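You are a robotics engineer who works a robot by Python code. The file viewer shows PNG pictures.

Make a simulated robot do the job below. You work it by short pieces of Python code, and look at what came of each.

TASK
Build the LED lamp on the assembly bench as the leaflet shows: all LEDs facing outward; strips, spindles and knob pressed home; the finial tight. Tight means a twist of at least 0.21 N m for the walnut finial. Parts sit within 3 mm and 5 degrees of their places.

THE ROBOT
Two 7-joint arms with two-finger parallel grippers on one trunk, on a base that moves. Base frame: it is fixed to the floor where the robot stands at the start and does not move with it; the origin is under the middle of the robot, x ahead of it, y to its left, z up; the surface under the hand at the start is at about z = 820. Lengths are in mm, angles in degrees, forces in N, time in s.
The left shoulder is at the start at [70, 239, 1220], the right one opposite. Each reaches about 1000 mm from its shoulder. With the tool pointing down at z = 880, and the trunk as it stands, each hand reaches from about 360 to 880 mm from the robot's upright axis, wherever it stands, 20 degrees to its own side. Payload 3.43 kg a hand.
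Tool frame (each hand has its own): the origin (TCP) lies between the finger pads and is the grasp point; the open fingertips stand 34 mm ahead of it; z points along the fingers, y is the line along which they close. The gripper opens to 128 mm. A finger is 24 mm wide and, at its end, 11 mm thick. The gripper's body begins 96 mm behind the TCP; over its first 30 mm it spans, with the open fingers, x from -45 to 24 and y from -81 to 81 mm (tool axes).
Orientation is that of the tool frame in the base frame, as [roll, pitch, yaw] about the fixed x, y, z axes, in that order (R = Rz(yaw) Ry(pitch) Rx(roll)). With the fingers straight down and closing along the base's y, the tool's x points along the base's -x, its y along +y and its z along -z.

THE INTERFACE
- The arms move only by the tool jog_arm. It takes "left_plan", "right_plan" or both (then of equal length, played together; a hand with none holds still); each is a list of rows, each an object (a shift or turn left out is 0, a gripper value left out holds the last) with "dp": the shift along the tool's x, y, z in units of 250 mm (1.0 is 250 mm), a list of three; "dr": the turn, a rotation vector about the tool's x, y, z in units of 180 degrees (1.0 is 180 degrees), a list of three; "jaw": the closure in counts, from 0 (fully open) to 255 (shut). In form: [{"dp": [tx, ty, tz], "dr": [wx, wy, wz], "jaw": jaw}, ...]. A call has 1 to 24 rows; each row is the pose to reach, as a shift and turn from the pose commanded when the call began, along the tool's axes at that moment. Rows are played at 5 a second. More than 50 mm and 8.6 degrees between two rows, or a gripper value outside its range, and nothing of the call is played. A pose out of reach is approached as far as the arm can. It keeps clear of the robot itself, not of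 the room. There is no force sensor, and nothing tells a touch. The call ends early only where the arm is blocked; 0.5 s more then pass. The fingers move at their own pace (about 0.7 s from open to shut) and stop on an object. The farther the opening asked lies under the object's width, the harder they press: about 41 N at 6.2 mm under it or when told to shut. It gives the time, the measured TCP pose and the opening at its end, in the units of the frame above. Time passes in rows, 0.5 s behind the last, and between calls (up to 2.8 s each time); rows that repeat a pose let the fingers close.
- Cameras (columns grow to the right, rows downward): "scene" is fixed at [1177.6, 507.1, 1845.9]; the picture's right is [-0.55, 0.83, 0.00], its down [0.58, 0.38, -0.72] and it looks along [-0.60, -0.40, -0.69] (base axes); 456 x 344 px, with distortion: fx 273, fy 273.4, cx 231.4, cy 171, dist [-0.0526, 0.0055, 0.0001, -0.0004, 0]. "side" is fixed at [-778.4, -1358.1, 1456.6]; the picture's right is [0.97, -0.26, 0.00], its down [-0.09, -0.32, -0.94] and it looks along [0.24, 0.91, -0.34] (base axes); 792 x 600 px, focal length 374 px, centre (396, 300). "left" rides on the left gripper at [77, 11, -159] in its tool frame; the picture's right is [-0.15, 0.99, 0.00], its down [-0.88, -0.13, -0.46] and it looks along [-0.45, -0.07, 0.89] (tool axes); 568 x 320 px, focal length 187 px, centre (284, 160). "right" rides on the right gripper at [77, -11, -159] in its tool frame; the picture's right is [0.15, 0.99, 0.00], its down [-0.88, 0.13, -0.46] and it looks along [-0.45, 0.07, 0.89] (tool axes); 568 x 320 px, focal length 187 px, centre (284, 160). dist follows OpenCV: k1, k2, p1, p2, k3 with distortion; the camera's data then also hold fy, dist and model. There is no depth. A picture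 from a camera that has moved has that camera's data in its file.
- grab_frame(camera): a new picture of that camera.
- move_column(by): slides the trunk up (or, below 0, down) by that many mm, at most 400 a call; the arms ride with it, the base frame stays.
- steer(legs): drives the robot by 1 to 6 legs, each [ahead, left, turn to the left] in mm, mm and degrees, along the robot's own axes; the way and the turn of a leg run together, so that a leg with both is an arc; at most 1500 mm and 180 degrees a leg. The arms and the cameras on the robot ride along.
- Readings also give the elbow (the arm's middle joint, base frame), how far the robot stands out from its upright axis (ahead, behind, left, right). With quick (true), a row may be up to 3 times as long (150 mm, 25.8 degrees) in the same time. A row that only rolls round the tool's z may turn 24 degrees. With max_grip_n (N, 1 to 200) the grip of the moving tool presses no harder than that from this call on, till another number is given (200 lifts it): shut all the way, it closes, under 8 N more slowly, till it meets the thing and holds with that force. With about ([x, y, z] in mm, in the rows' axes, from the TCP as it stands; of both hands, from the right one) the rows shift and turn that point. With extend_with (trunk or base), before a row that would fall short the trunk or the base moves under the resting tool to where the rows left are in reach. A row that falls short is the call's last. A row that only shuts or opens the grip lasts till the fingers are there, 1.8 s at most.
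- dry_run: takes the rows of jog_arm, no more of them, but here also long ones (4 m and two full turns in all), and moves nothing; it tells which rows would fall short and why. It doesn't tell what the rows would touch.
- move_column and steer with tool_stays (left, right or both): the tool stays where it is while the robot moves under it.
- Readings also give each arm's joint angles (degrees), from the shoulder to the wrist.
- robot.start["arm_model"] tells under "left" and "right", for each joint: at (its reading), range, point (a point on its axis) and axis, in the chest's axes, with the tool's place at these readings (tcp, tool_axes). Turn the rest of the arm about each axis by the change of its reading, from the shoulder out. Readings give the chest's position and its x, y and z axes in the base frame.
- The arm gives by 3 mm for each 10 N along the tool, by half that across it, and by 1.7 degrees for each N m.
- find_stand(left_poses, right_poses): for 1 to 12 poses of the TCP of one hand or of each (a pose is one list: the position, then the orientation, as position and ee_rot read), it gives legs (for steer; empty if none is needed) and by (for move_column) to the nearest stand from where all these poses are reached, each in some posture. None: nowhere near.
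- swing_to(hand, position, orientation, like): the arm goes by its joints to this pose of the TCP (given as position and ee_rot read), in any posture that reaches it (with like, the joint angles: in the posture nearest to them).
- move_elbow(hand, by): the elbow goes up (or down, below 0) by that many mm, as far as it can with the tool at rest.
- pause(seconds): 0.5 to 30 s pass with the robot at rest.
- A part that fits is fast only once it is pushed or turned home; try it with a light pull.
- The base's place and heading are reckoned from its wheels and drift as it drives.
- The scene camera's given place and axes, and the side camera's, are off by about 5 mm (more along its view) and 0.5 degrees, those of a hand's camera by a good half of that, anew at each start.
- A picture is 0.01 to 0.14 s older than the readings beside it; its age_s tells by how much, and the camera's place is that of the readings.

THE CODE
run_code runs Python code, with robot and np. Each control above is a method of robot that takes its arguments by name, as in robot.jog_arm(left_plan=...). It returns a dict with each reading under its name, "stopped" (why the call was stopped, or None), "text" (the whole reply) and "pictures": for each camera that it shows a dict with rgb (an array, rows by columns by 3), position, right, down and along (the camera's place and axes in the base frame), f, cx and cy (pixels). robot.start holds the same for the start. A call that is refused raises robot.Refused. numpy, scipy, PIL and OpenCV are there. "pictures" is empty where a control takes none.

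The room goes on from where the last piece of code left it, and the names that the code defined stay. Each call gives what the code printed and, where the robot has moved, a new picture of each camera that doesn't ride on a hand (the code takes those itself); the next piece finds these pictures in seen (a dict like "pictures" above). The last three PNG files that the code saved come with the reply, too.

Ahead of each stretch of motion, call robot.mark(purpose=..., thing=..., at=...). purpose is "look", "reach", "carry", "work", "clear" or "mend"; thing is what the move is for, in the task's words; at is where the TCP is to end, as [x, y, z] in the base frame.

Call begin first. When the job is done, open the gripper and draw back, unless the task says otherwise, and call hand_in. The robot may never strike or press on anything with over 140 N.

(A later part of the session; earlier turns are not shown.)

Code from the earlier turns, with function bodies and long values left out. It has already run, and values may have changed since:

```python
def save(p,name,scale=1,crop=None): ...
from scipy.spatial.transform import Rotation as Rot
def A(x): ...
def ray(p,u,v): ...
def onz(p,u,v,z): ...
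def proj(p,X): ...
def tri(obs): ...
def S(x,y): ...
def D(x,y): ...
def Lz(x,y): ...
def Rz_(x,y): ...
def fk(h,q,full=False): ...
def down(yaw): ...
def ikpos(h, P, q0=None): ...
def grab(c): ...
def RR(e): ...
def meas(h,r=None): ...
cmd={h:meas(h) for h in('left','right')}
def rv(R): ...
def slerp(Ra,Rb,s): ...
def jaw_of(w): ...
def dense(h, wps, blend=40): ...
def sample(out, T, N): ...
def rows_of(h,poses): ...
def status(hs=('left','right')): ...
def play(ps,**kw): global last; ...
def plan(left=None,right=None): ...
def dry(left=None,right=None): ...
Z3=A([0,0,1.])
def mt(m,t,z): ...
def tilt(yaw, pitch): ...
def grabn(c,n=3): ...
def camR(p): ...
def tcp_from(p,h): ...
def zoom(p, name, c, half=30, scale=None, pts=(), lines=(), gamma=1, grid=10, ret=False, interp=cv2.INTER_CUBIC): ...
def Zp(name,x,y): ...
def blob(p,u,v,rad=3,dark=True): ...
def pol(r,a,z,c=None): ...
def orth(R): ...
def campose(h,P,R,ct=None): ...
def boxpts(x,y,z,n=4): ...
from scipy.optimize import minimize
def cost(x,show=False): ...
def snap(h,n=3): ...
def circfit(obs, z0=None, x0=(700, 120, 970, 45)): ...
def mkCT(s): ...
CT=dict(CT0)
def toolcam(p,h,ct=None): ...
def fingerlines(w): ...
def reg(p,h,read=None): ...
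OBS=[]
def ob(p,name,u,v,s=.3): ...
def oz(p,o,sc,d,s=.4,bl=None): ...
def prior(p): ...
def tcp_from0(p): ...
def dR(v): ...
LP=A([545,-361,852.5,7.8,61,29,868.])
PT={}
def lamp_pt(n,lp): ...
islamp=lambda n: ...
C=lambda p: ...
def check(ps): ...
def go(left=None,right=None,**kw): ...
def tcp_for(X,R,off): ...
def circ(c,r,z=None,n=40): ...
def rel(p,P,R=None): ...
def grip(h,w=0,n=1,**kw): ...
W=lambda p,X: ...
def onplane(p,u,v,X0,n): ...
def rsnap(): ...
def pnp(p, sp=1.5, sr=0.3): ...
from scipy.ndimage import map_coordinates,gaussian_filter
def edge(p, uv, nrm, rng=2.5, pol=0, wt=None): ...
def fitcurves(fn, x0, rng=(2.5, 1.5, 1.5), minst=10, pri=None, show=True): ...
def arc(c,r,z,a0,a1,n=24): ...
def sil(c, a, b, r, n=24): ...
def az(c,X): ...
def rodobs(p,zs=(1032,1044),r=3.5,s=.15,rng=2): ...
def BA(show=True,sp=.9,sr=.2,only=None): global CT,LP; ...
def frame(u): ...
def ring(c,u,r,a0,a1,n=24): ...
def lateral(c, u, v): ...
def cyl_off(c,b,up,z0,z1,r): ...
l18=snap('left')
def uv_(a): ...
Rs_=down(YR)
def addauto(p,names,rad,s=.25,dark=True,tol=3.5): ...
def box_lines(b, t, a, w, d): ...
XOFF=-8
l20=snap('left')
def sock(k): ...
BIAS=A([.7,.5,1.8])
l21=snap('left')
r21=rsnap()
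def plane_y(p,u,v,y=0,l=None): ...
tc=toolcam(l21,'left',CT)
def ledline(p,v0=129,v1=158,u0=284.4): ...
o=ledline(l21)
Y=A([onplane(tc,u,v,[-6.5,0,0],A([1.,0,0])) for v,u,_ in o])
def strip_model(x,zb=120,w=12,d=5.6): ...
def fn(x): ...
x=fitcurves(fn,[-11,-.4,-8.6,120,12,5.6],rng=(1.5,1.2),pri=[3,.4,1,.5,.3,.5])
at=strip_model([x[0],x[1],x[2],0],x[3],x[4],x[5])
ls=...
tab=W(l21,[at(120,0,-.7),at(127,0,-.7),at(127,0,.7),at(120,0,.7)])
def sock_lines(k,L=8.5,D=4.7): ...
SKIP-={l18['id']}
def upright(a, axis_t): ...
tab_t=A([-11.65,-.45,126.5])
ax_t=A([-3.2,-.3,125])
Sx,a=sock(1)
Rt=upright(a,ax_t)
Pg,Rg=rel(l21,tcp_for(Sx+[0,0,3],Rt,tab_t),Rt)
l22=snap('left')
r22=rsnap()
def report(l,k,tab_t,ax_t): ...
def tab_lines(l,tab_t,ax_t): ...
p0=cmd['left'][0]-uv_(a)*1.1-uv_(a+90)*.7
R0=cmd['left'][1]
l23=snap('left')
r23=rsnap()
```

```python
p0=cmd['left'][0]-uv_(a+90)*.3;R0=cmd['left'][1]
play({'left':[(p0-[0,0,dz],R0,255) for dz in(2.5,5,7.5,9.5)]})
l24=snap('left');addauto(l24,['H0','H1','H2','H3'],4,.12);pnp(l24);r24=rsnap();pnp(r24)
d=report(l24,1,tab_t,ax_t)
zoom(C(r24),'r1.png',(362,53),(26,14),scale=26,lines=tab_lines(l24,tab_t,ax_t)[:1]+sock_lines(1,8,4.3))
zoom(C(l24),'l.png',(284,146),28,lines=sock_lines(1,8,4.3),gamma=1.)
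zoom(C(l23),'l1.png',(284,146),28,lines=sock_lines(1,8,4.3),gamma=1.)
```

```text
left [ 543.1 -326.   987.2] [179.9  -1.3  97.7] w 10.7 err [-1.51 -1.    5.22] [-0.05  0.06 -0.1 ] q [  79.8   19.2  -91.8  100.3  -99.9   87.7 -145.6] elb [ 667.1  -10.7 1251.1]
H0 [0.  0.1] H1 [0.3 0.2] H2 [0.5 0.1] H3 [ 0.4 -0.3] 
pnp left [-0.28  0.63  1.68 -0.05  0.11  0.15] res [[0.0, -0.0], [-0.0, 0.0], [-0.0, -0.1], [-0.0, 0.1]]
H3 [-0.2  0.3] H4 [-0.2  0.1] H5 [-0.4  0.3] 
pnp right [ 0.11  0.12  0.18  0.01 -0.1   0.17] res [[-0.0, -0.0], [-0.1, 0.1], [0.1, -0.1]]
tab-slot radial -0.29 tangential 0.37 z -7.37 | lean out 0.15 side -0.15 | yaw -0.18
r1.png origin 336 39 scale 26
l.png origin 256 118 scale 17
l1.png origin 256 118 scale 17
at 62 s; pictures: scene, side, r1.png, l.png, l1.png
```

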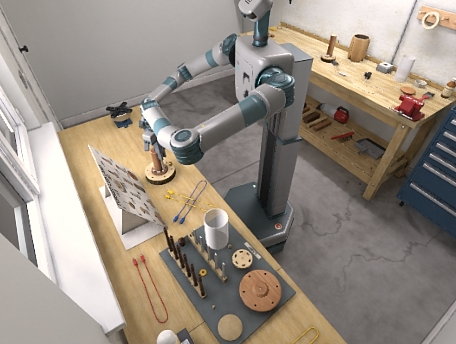

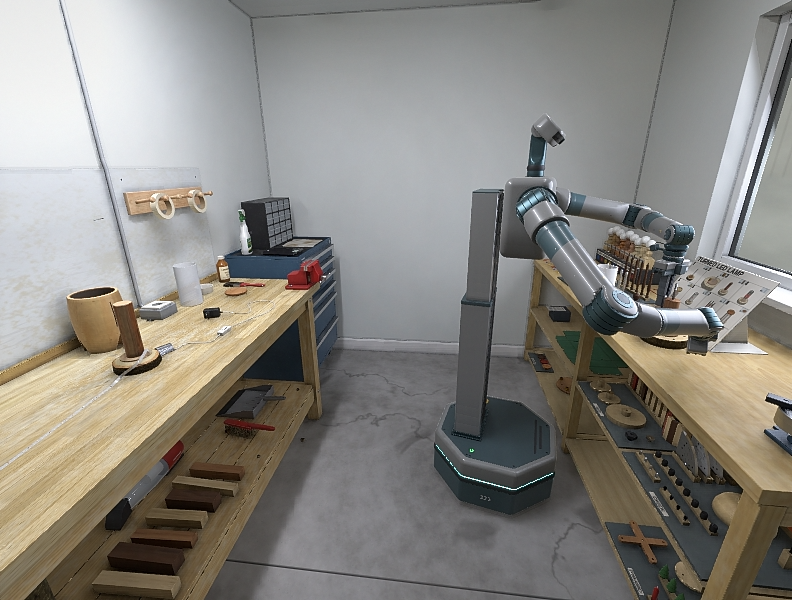

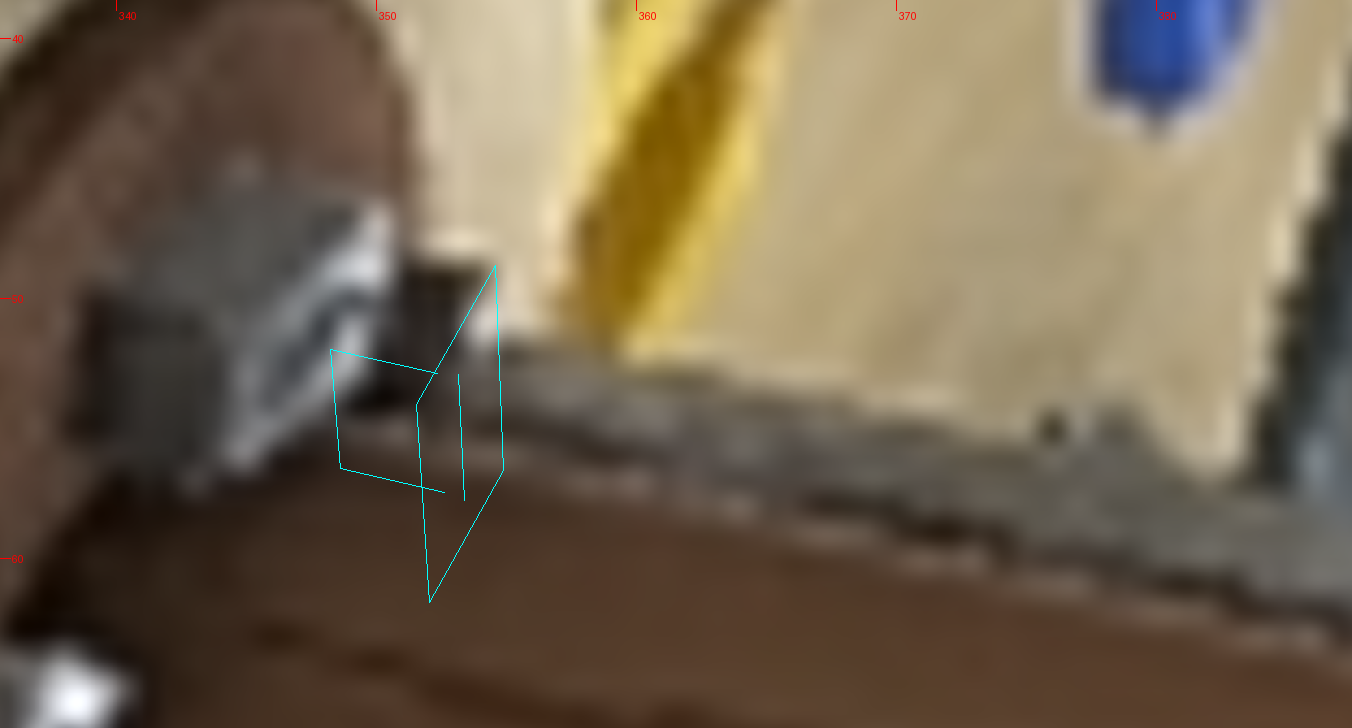

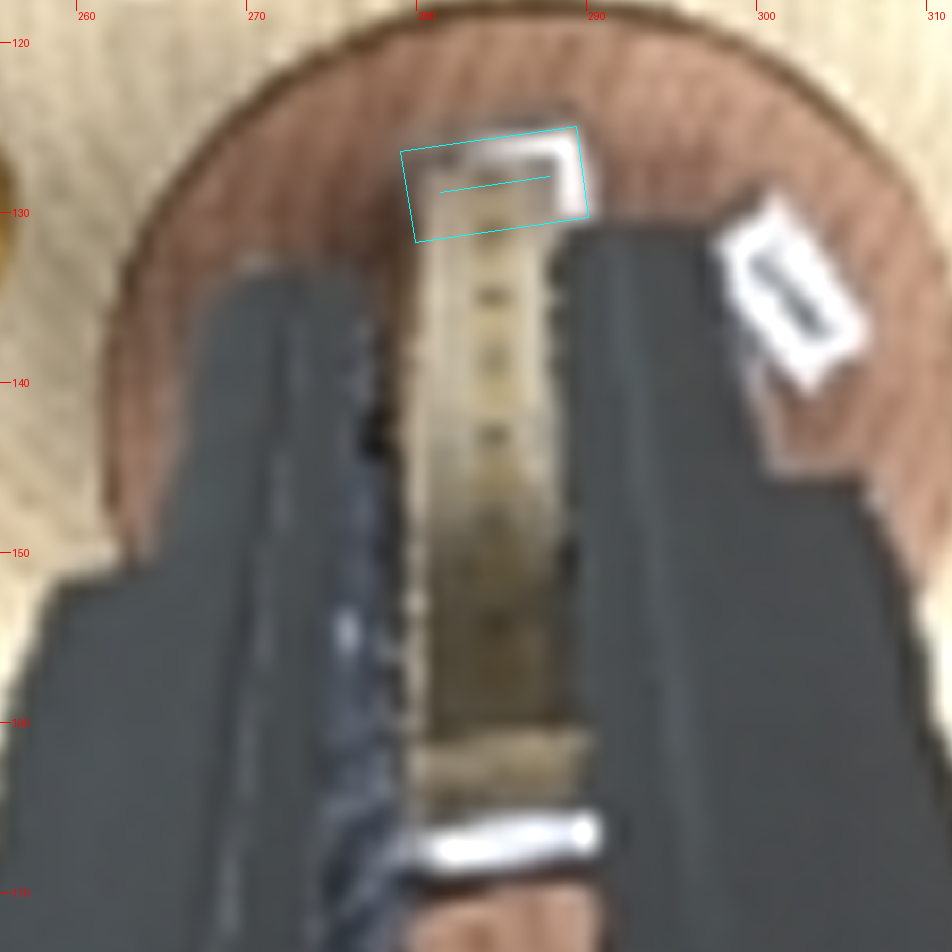

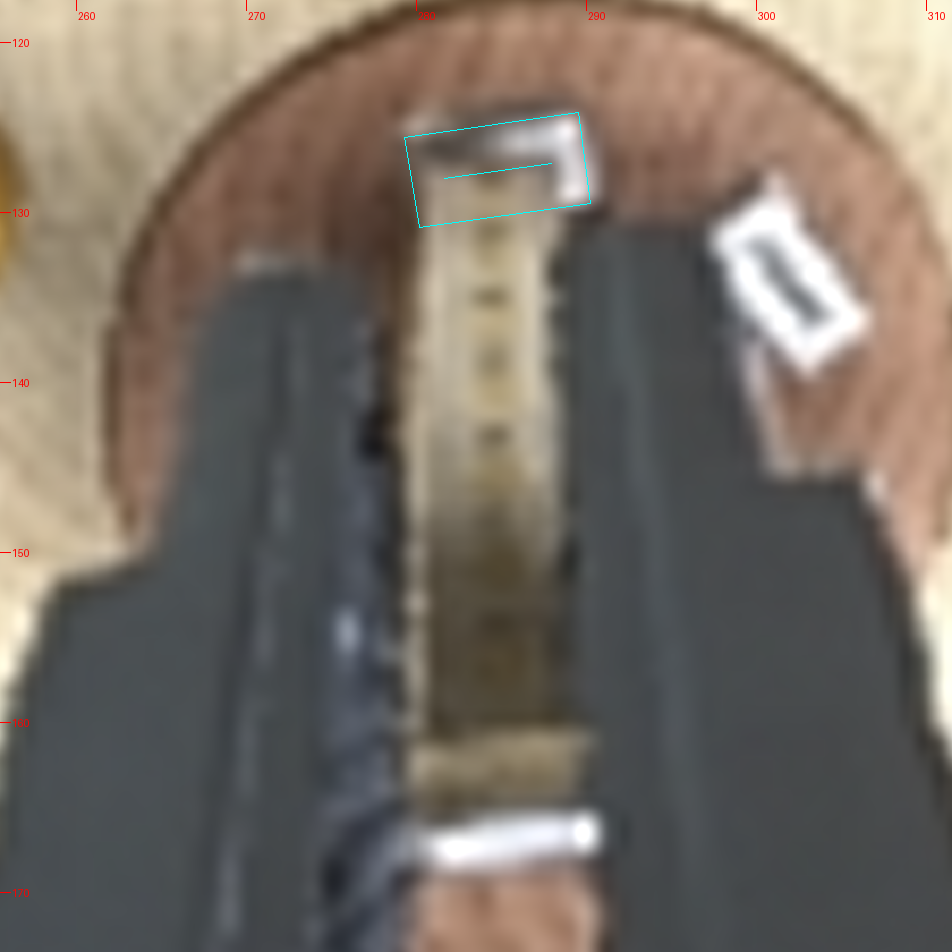

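```python
p0=cmd['left'][0]
play({'left':[(p0+[0,0,dz],R0,255) for dz in(5,9.5)]})
l25=snap('left');addauto(l25,['H0','H1','H2','H3'],4,.12);pnp(l25);r25=rsnap();pnp(r25)
d=report(l25,1,tab_t,ax_t)
def topz(r,l): pass
zoom(C(r25),'r1.png',(460,72),(30,18),scale=20,lines=[circ(LP,23,986.5)]+[[pol(26,98,z,LP),pol(32,98,z,LP)] for z in(990,995)])
zoom(C(r24),'r.png',(460,72),(30,18),scale=20,lines=[circ(LP,23,986.5)]+[[pol(26,98,z,LP),pol(32,98,z,LP)] for z in(990,995)])
```

```text
left [ 542.9 -326.1  987.6] [-180.    -1.3   97.7] w 10.7 err [-1.71 -1.1  -3.88] [-0.06  0.16 -0.1 ] q [  79.9   19.3  -91.8  100.8  -99.9   87.8 -145.1] elb [ 664.6  -14.6 1249. ]
H0 [0.3 0.8] H1 [0.3 0.6] H2 [0.1 0.7] H3 [-0.   0.6] 
pnp left [-0.26  0.6  -1.51  0.04  0.01  0.09] res [[-0.0, -0.0], [-0.1, 0.0], [0.0, -0.1], [0.0, 0.0]]
H3 [0.7 0.2] H4 [0.5 0.2] H5 [0.3 0.1] 
pnp right [-0.35 -0.18 -0.52 -0.08 -0.08  0.03] res [[-0.0, -0.0], [-0.0, -0.0], [0.0, 0.0]]
tab-slot radial -0.19 tangential 0.37 z -7.16 | lean out 0.08 side -0.09 | yaw -0.21
r1.png origin 430 54 scale 20
r.png origin 430 54 scale 20
at 63 s; pictures: scene, side, r1.png, r.png
```

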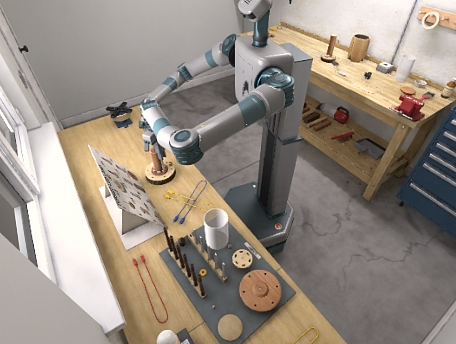

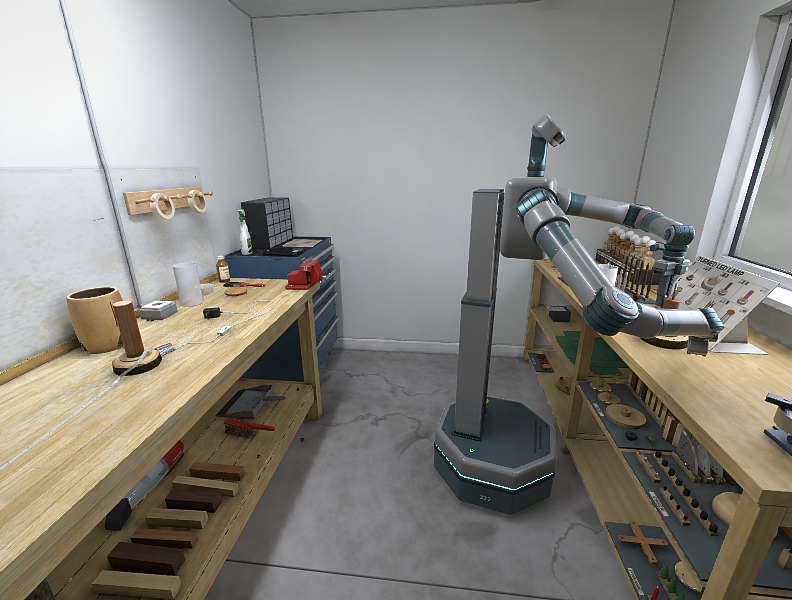

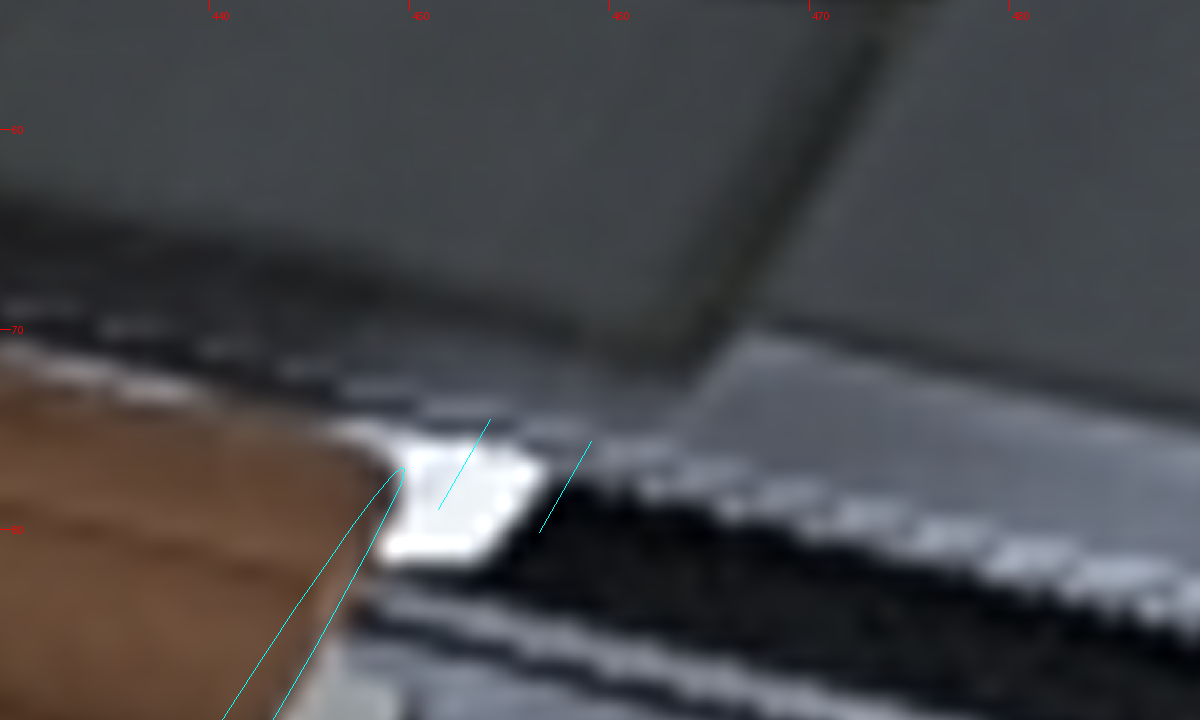

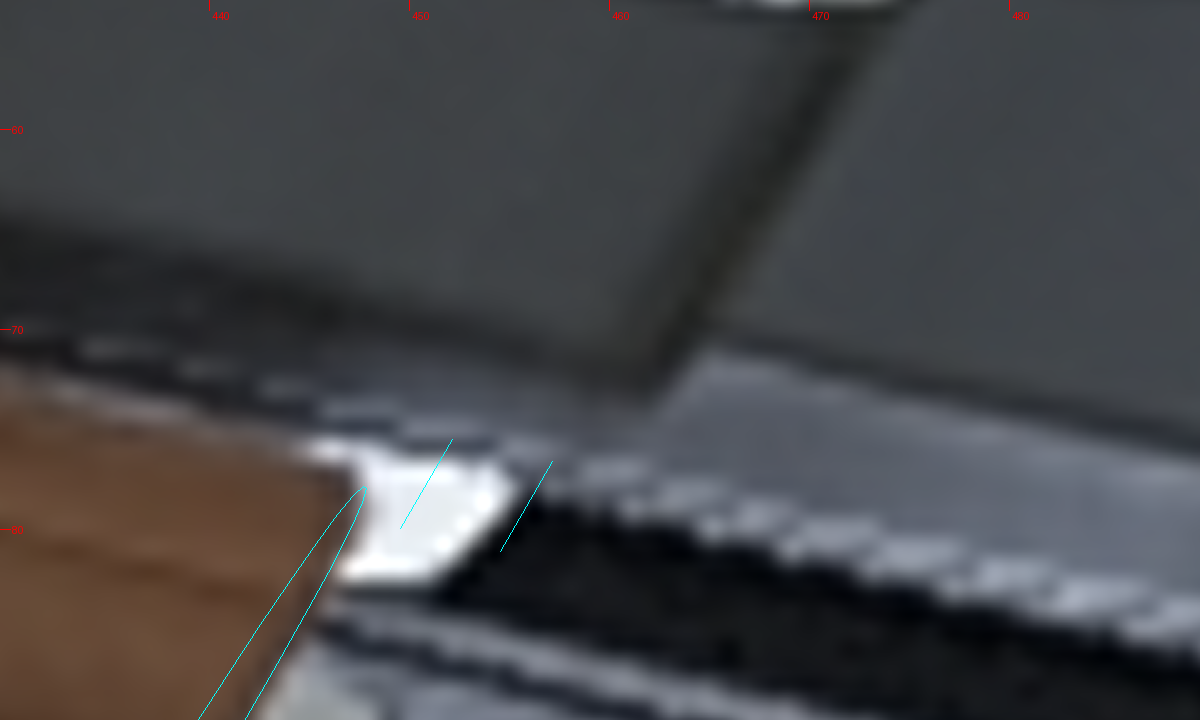

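```python
def release(w,dz=-2):
    return play({'left':[(cmd['left'][0]+[0,0,dz],cmd['left'][1],jaw_of(w))]})
def to_rack(i,a,mid=()):
    X=PT['st%d'%(i+1)].copy();X[2]=959.5
    pre=tcp_for(X,Rs_,[XOFF,0,46])+BIAS;p0=cmd['left'][0]
    robot.mark(purpose='clear',thing='LED strip',at=list(p0+[0,0,60]))
    release(21)
    robot.mark(purpose='reach',thing='LED strip',at=list(pre))
    go(left=[dict(p=p0+uv_(a)*3+[0,0,15],v=25,b=6),dict(p=p0+uv_(a)*8+[0,0,(110 if mid else 70)],b=25)]+list(mid)+[dict(p=pre+[-5,-15,45],R=Rs_,w=26,b=35),dict(p=pre,v=30)])
    p=snap('left');addauto(p,['T1','T2','T3'],4.5,.15);addauto(p,['T'],6,.2);addauto(p,['washer'],3.5,.3);pnp(p)
    zoom(C(p),'l.png',(284,130),28,pts=[X],gamma=.9);return p
l26=to_rack(1,98);r26=rsnap();pnp(r26);save(l26,'l1.png',2.5)
zoom(C(r26),'r.png',(400,70),(70,35),scale=10,lines=[[pol(28.9,98,868,LP),pol(28.9,98,994,LP)]])
```

```text
left [ 544.  -325.   987.2] [179.9  -1.4  97.8] w 20.7 err [-0.61  0.   -2.28] [ 0.05  0.07 -0.  ] q [  79.9   19.2  -91.8  100.5  -99.7   87.9 -145.3] elb [ 665.9  -15.9 1253. ]
left [ 772.1   69.7 1005. ] [179.6   0.  162.9] w 25.9 err [-0.86 -2.38 -2.3 ] [ 0.38 -0.12 -0.3 ] q [  76.7   73.1  -86.9  107.3  -96.9   82.2 -127.2] elb [ 627.1  370.1 1295.5]
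T1 [-0.1 -0. ] T2 [-0.1 -0.4] T3 [-0.2 -0.2] 
T [-0.1 -0.2] 
washer [ 0.2 -0. ] 
pnp left [-0.36 -0.49  0.33  0.06 -0.03 -0.07] res [[-0.0, -0.1], [0.0, 0.2], [0.0, -0.0], [-0.1, 0.0], [-0.0, -0.1]]
l.png origin 256 102 scale 17
H3 [-0.5 -0. ] H4 [-0.5  0. ] H5 [-0.5  0.1] 
pnp right [ 0.43  0.38  0.29  0.04 -0.06  0.08] res [[-0.0, 0.0], [-0.0, 0.0], [0.0, -0.1]]
r.png origin 330 35 scale 10
at 69 s; pictures: scene, side, l.png, l1.png, r.png
```

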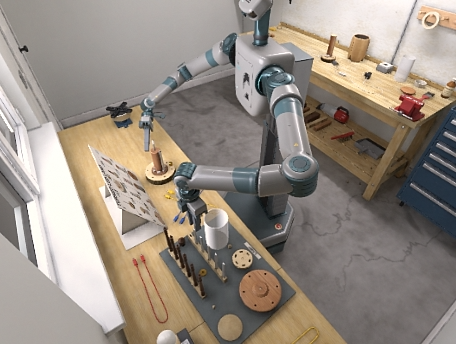

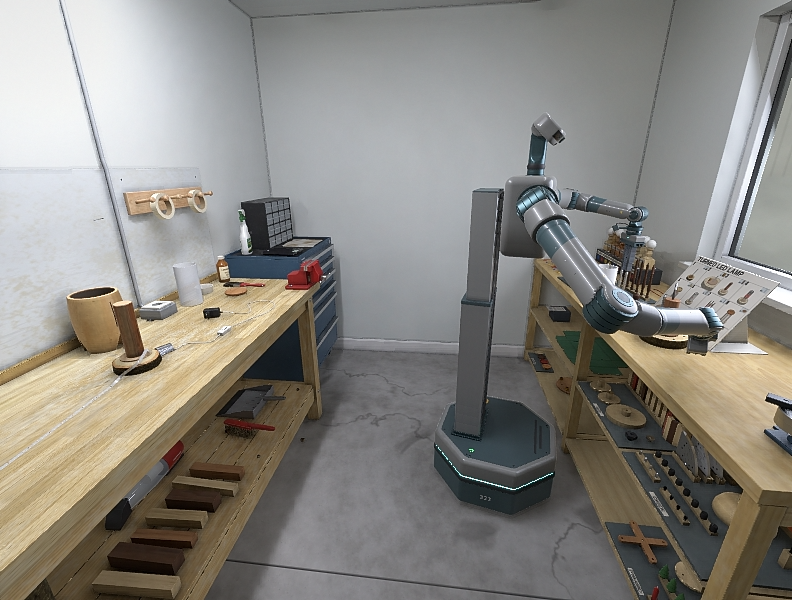

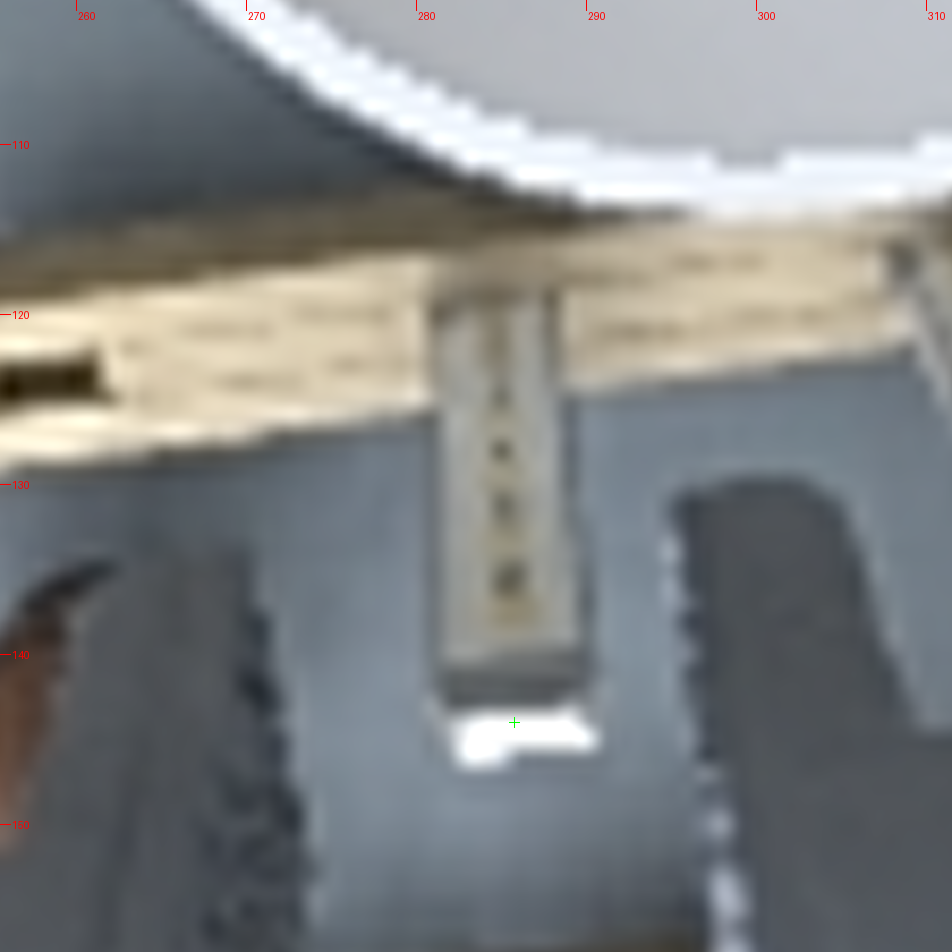

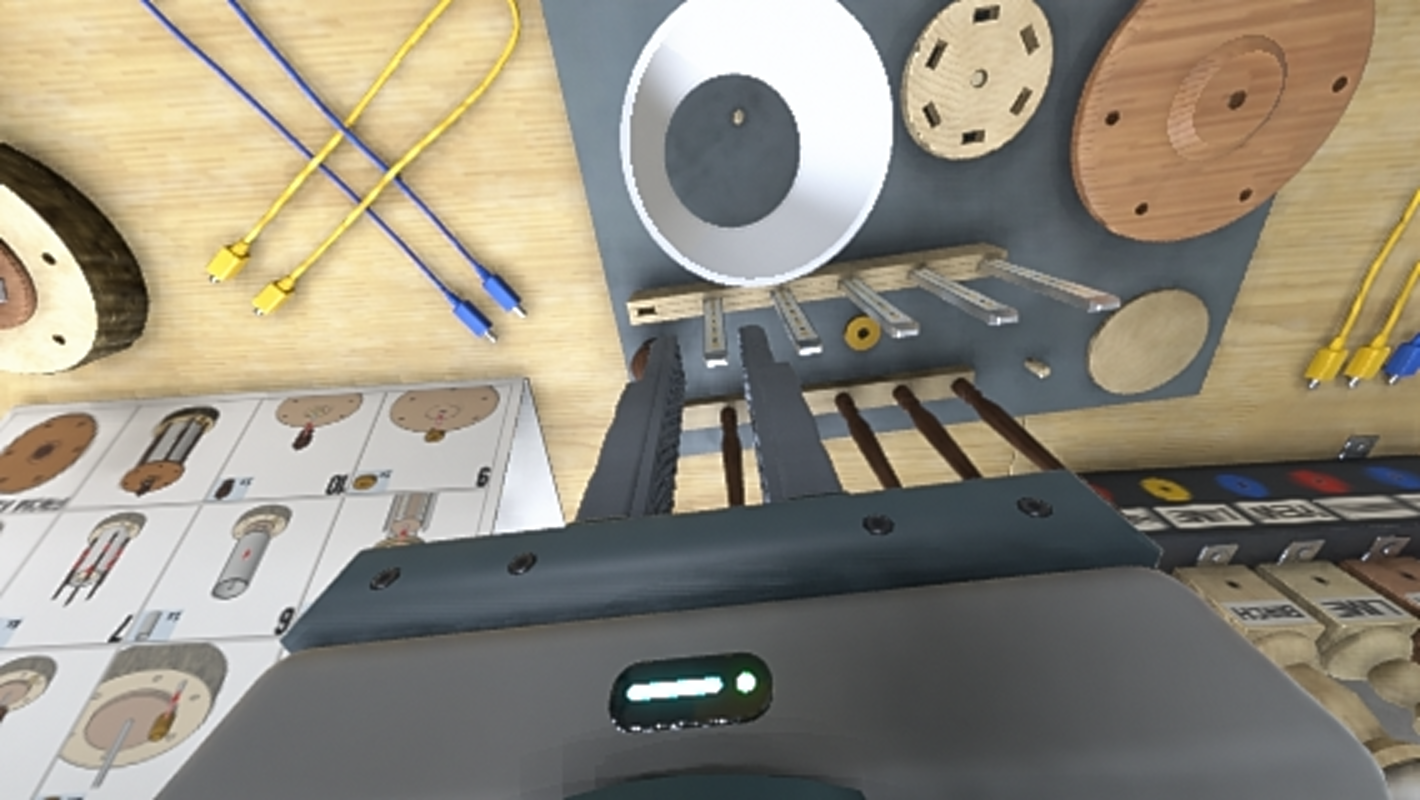

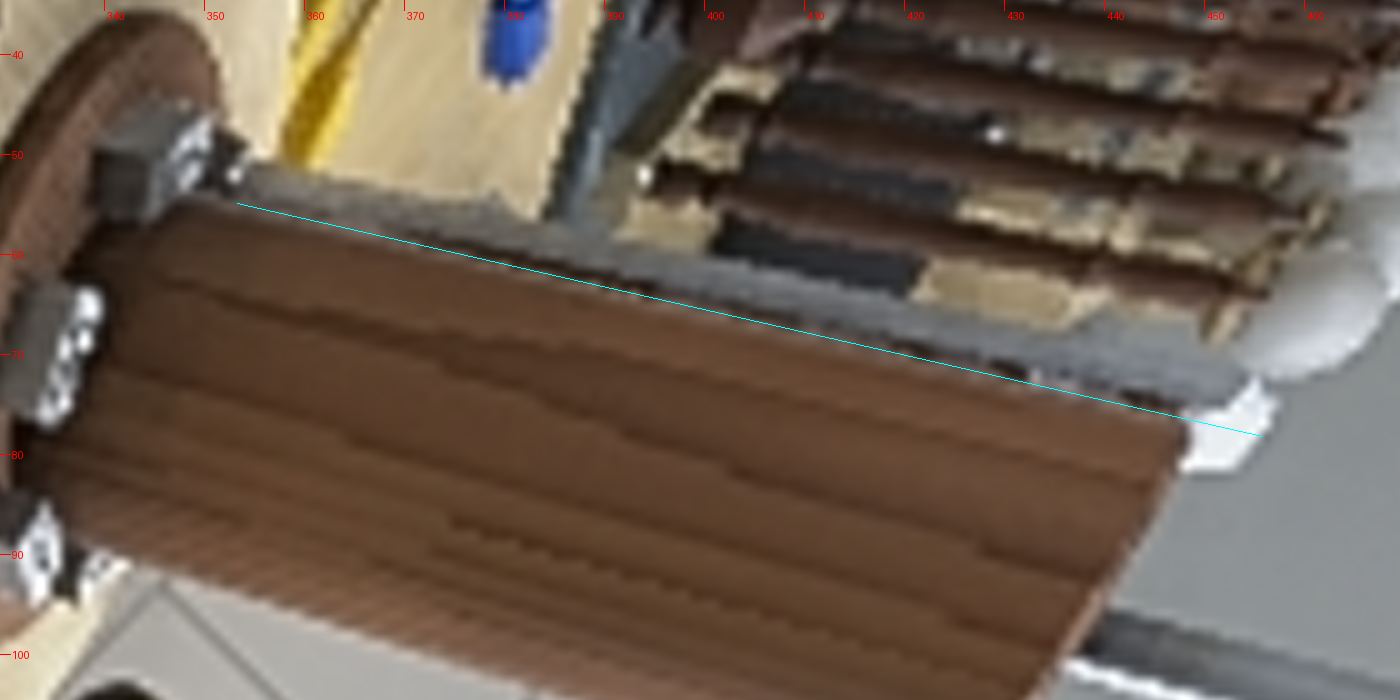

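```python
def take_strip(p,u,v):
    X=onz(C(p),u,v,959.5);print('top',X)
    Pg,Rg=rel(p,tcp_for(X,Rs_,[XOFF-.3,0,-5]),Rs_)
    robot.mark(purpose='reach',thing='LED strip',at=list(Pg))
    go(left=[dict(p=Pg+[0,0,42],R=Rg,v=20,b=5),dict(p=Pg,v=20)]);grip('left',0)
    q=snap('left');addauto(q,['T1','T2','T3'],4.5,.15);addauto(q,['T'],6,.2);pnp(q);print('z',q['T'][0][2]);return q
from scipy.ndimage import gaussian_filter1d
SS=np.arange(-2,116,.5)
def sprof(p,xt,xb,dz,y=(0,0)):
    # brightness along the LED face; strip fixed in the tool frame
    tc=toolcam(p,'left',CT);f=(SS+5)/125.3
    g=p['rgb'].astype(float).mean(2);out=[]
    for dy in(-1,0,1,-3.5,3.5):
        X=np.stack([xt+(xb-xt)*f+2.8,y[0]+(y[1]-y[0])*f+dy,SS+dz],1);uv=proj(tc,X);out.append(map_coordinates(g,[uv[:,1],uv[:,0]],order=3,prefilter=True))
    c=np.log(np.mean(out[:3],0)+10);return c-gaussian_filter1d(c,14)
REF=np.mean([sprof(p,-8.3,-11.5,0,(-.2,-.2)) for p in(l20,l21,l22,l23)],0)
def strip_pose(p,dz=0,smax=100,name='l1.png'):
    m=(SS<smax);best=[]
    g=p['rgb'].astype(float).mean(2)
    for xt in np.arange(-11,-5,.5):
        for xb in np.arange(-14,-2,.5):
            a_=sprof(p,xt,xb,dz,(-.2,-.2));best.append((np.corrcoef(a_[m],REF[m])[0,1],xt,xb))
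    best.sort(reverse=True);c,xt,xb=best[0]
    o=minimize(lambda x:-np.corrcoef(sprof(p,x[0],x[1],dz,(-.2,-.2))[m],REF[m])[0,1],[xt,xb],method='Nelder-Mead',options=dict(xatol=.02,fatol=1e-4,initial_simplex=[[xt,xb],[xt+.3,xb],[xt,xb+.3]]));xt,xb=o.x
    tc=toolcam(p,'left',CT);L=ledline(p,130,152);Y=A([onplane(tc,u,v,[(xt+xb)/2+2.8,0,0],A([1.,0,0])) for v,u,_ in L])
    print('corr %.2f top x %.2f bottom x %.2f; led y %.2f'%(-o.fun,xt,xb,np.average(Y[:,1],weights=L[:,2])),[tuple(np.round(b,2)) for b in best if abs(b[2]-xb)>1.6][:1])
    ax=A([xb-xt,0,125.3]);tab=A([xb,-.1,120.3+dz])+ax/125.3*6.2
    if name: zoom(tc,name,(284,146),(16,25),scale=20,lines=[[[xb+2.8,-6,120.3+dz],[xb+2.8,6,120.3+dz]],[[xt,-5,-6+dz],[xt,5,-6+dz]]])
    return tab,ax
for p in(l20,l21,l24,l25): strip_pose(p,name=None)
strip_pose(l21,name='l2.png')
l27=take_strip(l26,286.0,144.8);print('strip 1 z',l20['T'][0][2])
tab_t,ax_t=strip_pose(l27,l27['T'][0][2]-l20['T'][0][2],90)
```

```text
corr 0.89 top x -8.41 bottom x -11.39; led y -0.20 [(np.float64(0.65), np.float64(-7.0), np.float64(-13.0))]
corr 0.98 top x -8.27 bottom x -11.50; led y -0.28 [(np.float64(0.65), np.float64(-9.0), np.float64(-9.5))]
corr 0.98 top x -8.25 bottom x -11.54; led y -0.28 [(np.float64(0.64), np.float64(-7.5), np.float64(-13.5))]
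corr 0.98 top x -8.23 bottom x -11.55; led y -0.31 [(np.float64(0.65), np.float64(-7.5), np.float64(-13.5))]
corr 0.98 top x -8.27 bottom x -11.50; led y -0.28 [(np.float64(0.65), np.float64(-9.0), np.float64(-9.5))]
l2.png origin 268 121 scale 20
top [780.92  69.08 959.5 ]
left [773.7  72.6 952.5] [-179.5   -0.1  163.5] w 25.9 err [ 0.06 -0.8  -2.57] [-0.11  0.18 -0.01] q [  71.4   72.2  -88.3  104.8  -99.6   75.7 -127.6] elb [ 624.   369.4 1277.3]
left [773.8  72.2 952.3] [-179.6   -0.2  163.5] w 11.0 err [ 0.16 -1.2  -2.77] [ 0.01  0.25 -0.01] q [  71.4   72.   -88.3  104.7  -99.5   75.8 -127.6] elb [ 625.9  367.  1277.9]
T1 [-0.4  0.6] T2 [-0.3  0.2] T3 [-0.4  0.2] 
T [-0.5  0.4] 
pnp left [-0.88  0.04  0.42  0.01  0.   -0.09] res [[0.0, -0.1], [0.0, 0.1], [0.0, -0.0], [-0.1, 0.0]]
z 954.4439924533655
strip 1 z 955.0676450503476
corr 0.74 top x -7.62 bottom x -7.79; led y -0.14 [(np.float64(0.52), np.float64(-6.5), np.float64(-9.5))]
l1.png origin 268 121 scale 20
at 70 s; pictures: scene, side, l2.png, l1.png
```

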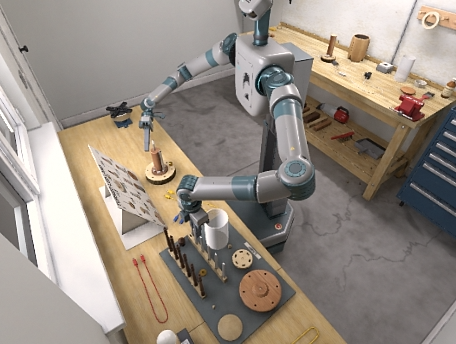

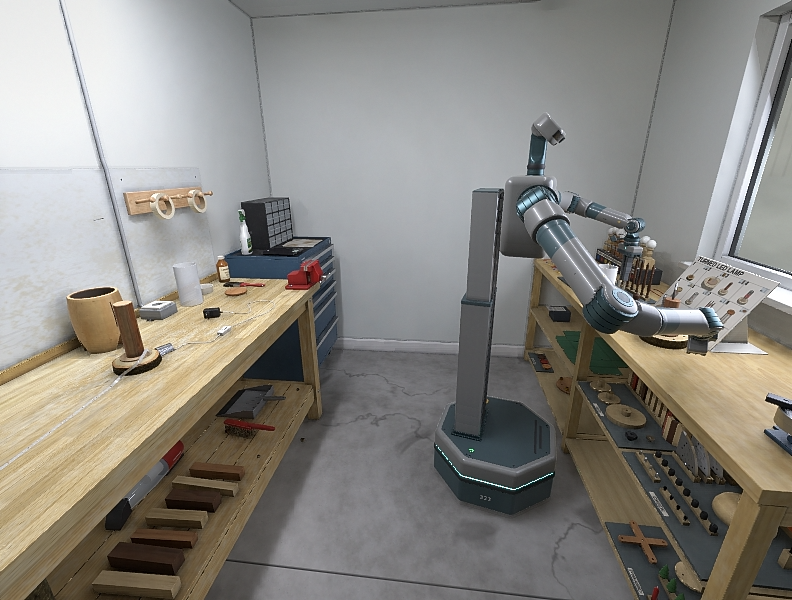

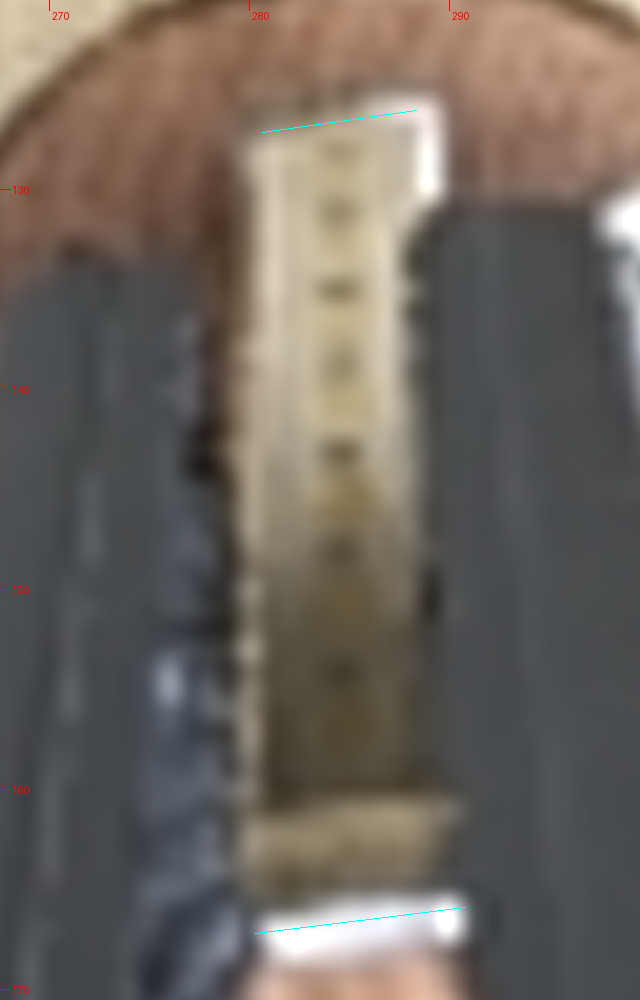

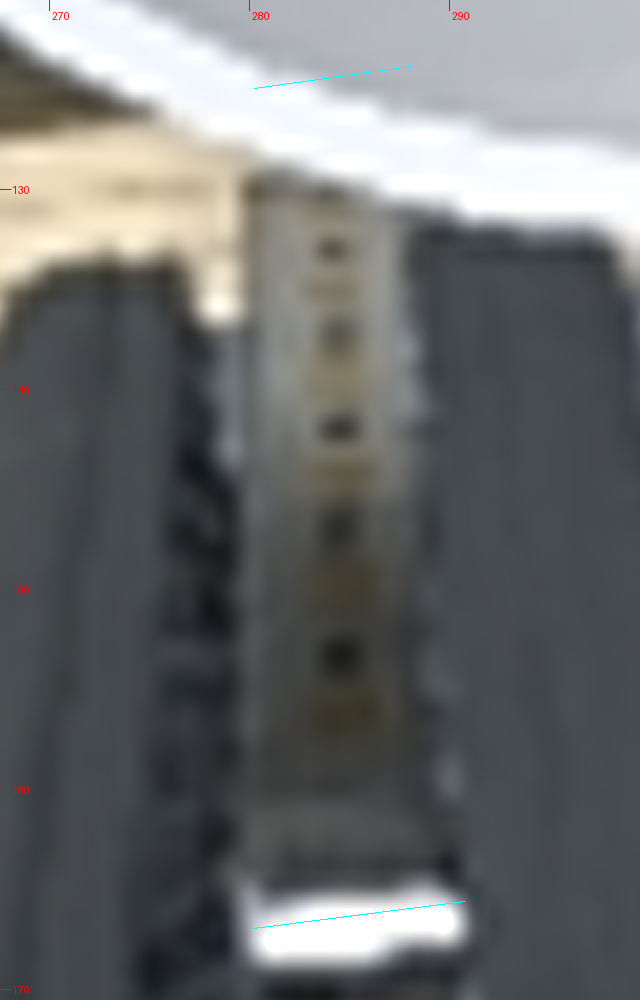

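```python
def carry_strip(k,mids,tab_t,ax_t,out=2.5,up=4):
    Sx,a=sock(k);Rt=upright(a,ax_t);p0=cmd['left'][0]
    Pt=tcp_for(Sx+uv_(a)*out+[0,0,up],Rt,tab_t)+BIAS
    robot.mark(purpose='carry',thing='LED strip',at=list(Pt))
    go(left=[dict(p=p0+[0,0,32],v=18,b=6),dict(p=p0+[0,-4,62],b=20)]+mids+[dict(p=Pt+uv_(a)*22+[0,0,28],R=Rt,b=18),dict(p=Pt,v=14)])
    return look_sock(k,tab_t,ax_t)
def look_sock(k,tab_t,ax_t):
    l=snap('left');addauto(l,['H%d'%((k+j)%6) for j in(-1,0,1,2)],4,.12,tol=2.5);pnp(l);r_=rsnap();pnp(r_)
    report(l,k,tab_t,ax_t);Sx,a=sock(k)
    zoom(C(r_),'r1.png',proj(C(r_),Sx+[0,0,10])[0],(26,14),scale=24,lines=tab_lines(l,tab_t,ax_t)+sock_lines(k,8,4.3))
    zoom(C(l),'l.png',(284,130),45,pts=[lamp_pt('H%d'%j,LP) for j in range(6)],lines=sock_lines(k,8,4.3))
    return l,r_
dz2=l27['T'][0][2]-l20['T'][0][2]
l28,r28=carry_strip(5,[dict(p=mt(715,110,1040),R=down(45),b=60),dict(p=mt(712,-50,1040),R=down(130),b=50)],tab_t,ax_t)
tab_t,ax_t=strip_pose(l28,dz2,112);report(l28,5,tab_t,ax_t)
```

```text
left [ 583.7 -377.   998.1] [-179.7    0.2  -22.1] w 10.8 err [-2.32 -1.02 -1.71] [ 0.38  0.15 -0.12] q [  76.4   14.6  -83.    87.4 -103.5   93.    84.8] elb [ 647.5  -43.1 1230. ]
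H4 [ 0.1 -0.1] H5 [-0.  -0.5] H0 [ 0.1 -0.3] H1 [ 0.  -0.4] 
pnp left [-0.56  0.12  0.08  0.08 -0.06  0.05] res [[-0.0, -0.1], [0.1, 0.2], [-0.1, -0.1], [0.0, 0.0]]
H3 [ 0.1 -0.2] H4 [-0.1 -0. ] H5 [ 0.  -0.1] 
pnp right [ 0.31  0.18 -0.06 -0.04 -0.02 -0.03] res [[-0.0, 0.0], [0.1, -0.0], [-0.0, 0.0]]
tab-slot radial 1.55 tangential -0.11 z 5.30 | lean out 0.09 side -0.28 | yaw -0.03
r1.png origin 321 78 scale 24
l.png origin 239 85 scale 11
corr 0.48 top x -7.09 bottom x -7.98; led y -0.15 [(np.float64(0.37), np.float64(-9.0), np.float64(-6.0))]
l1.png origin 268 121 scale 20
tab-slot radial 1.33 tangential -0.11 z 5.30 | lean out 0.42 side -0.28 | yaw -0.03
at 78 s; pictures: scene, side, r1.png, l.png, l1.png
```

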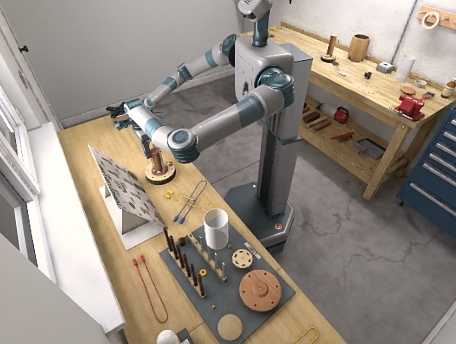

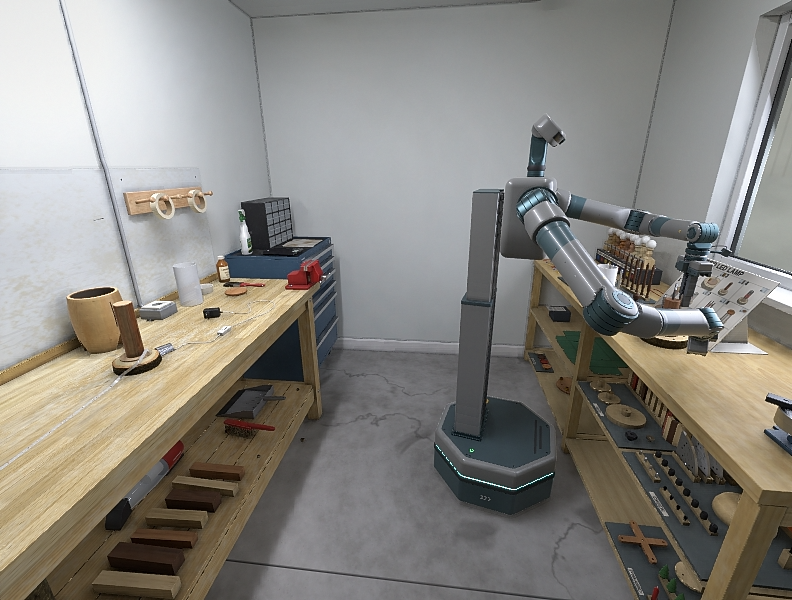

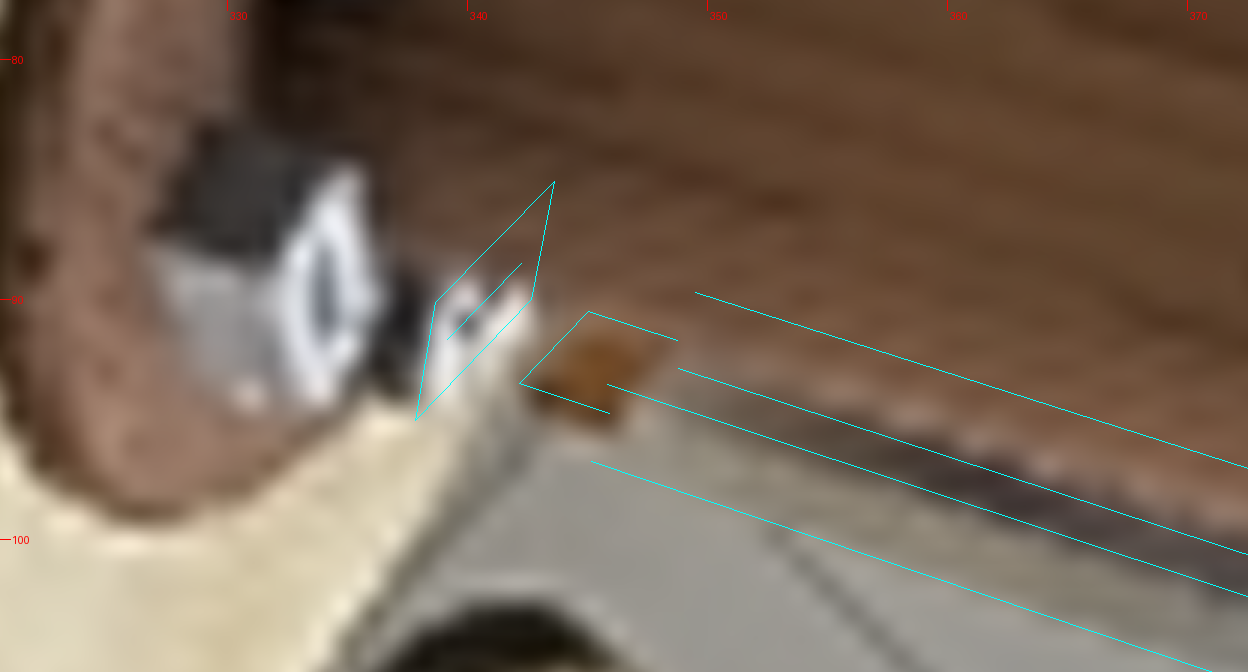

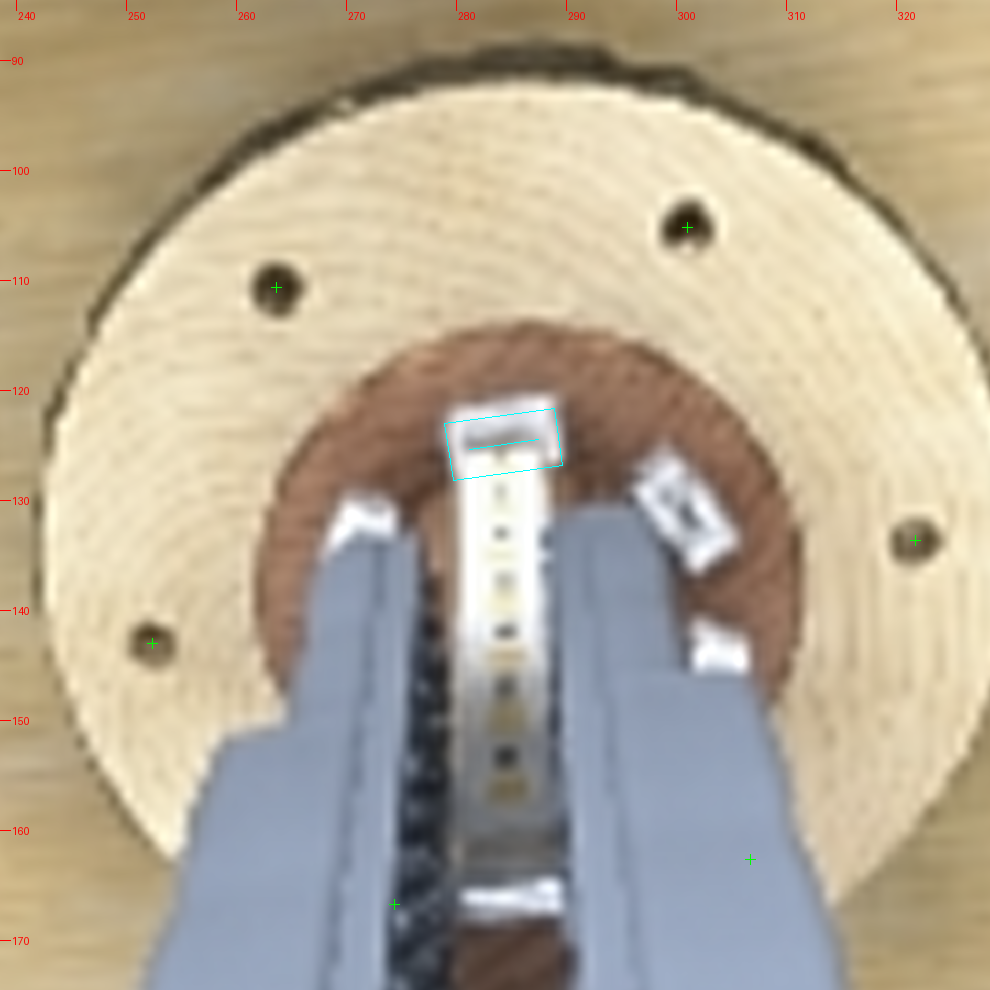

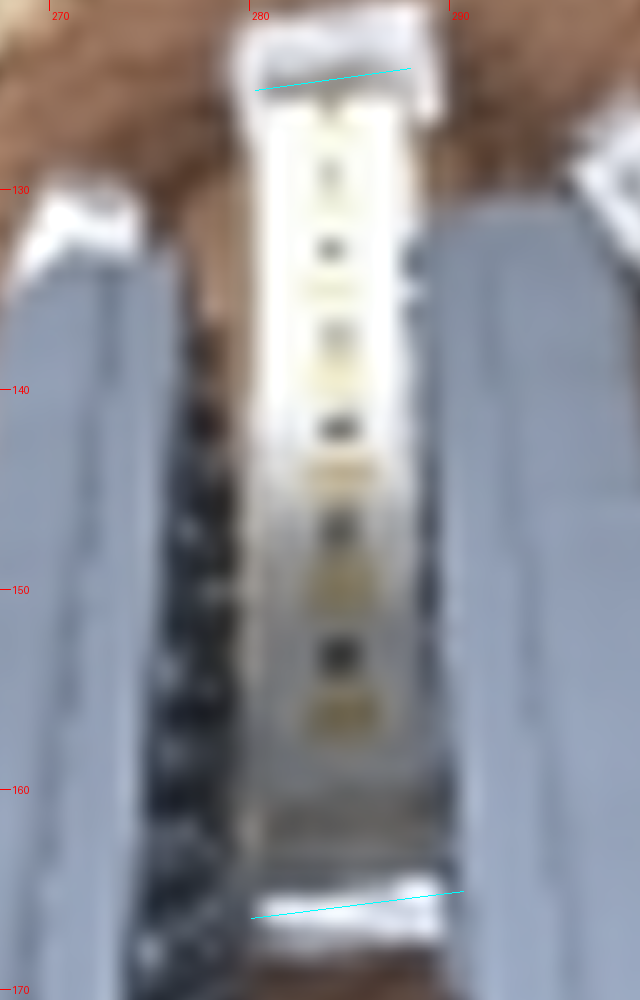

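```python
def feed(k,dr,dt,h,tab_t,ax_t):
    Sx,a=sock(k);p0=cmd['left'][0]-uv_(a)*dr-uv_(a+90)*dt;R0=cmd['left'][1]
    robot.mark(purpose='work',thing='LED strip',at=list(p0-[0,0,h+7.4]))
    zs=[(h-1.5)*.4,(h-1.5)*.8,h,h+2,h+4]
    play({'left':[(p0-[0,0,dz],R0,255) for dz in zs]})
    l=snap('left');addauto(l,['H%d'%((k+j)%6) for j in(-1,0,1,2)],4,.12,tol=2.5);pnp(l);d=report(l,k,tab_t,ax_t)
    if d[2]>-2.2: print('NOT IN');return look_sock(k,tab_t,ax_t)[0],False
    p0=cmd['left'][0];play({'left':[(p0-[0,0,dz],R0,255) for dz in(2.5,5,7.5,9.5)]})
    l=snap('left');addauto(l,['H%d'%((k+j)%6) for j in(-1,0,1,2)],4,.12,tol=2.5);pnp(l);d1=report(l,k,tab_t,ax_t);SKIP.add(l['id'])
    p0=cmd['left'][0];play({'left':[(p0+[0,0,dz],R0,255) for dz in(5,9.5)]})
    l,r_=look_sock(k,tab_t,ax_t);SKIP.add(l['id']);return l,True
tab_t,ax_t=strip_pose(l27,dz2,90,None)
l29,ok=feed(5,1.6,-.1,5.6,tab_t,ax_t)
```

```text
corr 0.74 top x -7.62 bottom x -7.79; led y -0.14 [(np.float64(0.52), np.float64(-6.5), np.float64(-9.5))]
left [ 584.1 -376.   993.4] [-179.8    0.1  -22.1] w 10.8 err [-0.48 -0.71  3.19] [ 0.25  0.09 -0.12] q [  75.9   14.7  -83.2   87.4 -103.9   92.5   84.7] elb [ 647.6  -44.2 1224.9]
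H4 [-0.2 -0.6] H5 [-0.  -0.8] H0 [ 0.2 -0.5] H1 [ 0.  -0.9] 
pnp left [-0.43  0.25  1.54  0.07  0.06  0.15] res [[0.0, -0.1], [0.0, 0.2], [-0.1, -0.2], [0.0, 0.1]]
tab-slot radial 0.62 tangential 0.75 z 0.58 | lean out 0.15 side -0.19 | yaw 0.05
NOT IN
H4 [-0.2 -0.5] H5 [-0.  -0.8] H0 [ 0.2 -0.5] H1 [ 0.  -0.9] 
pnp left [-0.43  0.24  1.5   0.07  0.06  0.15] res [[0.0, -0.1], [0.0, 0.2], [-0.1, -0.2], [0.1, 0.1]]
H3 [ 0.3 -0.7] H4 [ 0.2 -0.3] H5 [ 0.1 -0.4] 
pnp right [ 0.55 -0.04 -0.33 -0.05 -0.11 -0.08] res [[-0.0, 0.1], [0.0, -0.1], [0.0, 0.1]]
tab-slot radial 0.61 tangential 0.76 z 0.54 | lean out 0.15 side -0.19 | yaw 0.05
r1.png origin 320 78 scale 24
l.png origin 239 85 scale 11
at 80 s; pictures: scene, side, r1.png, l.png
```

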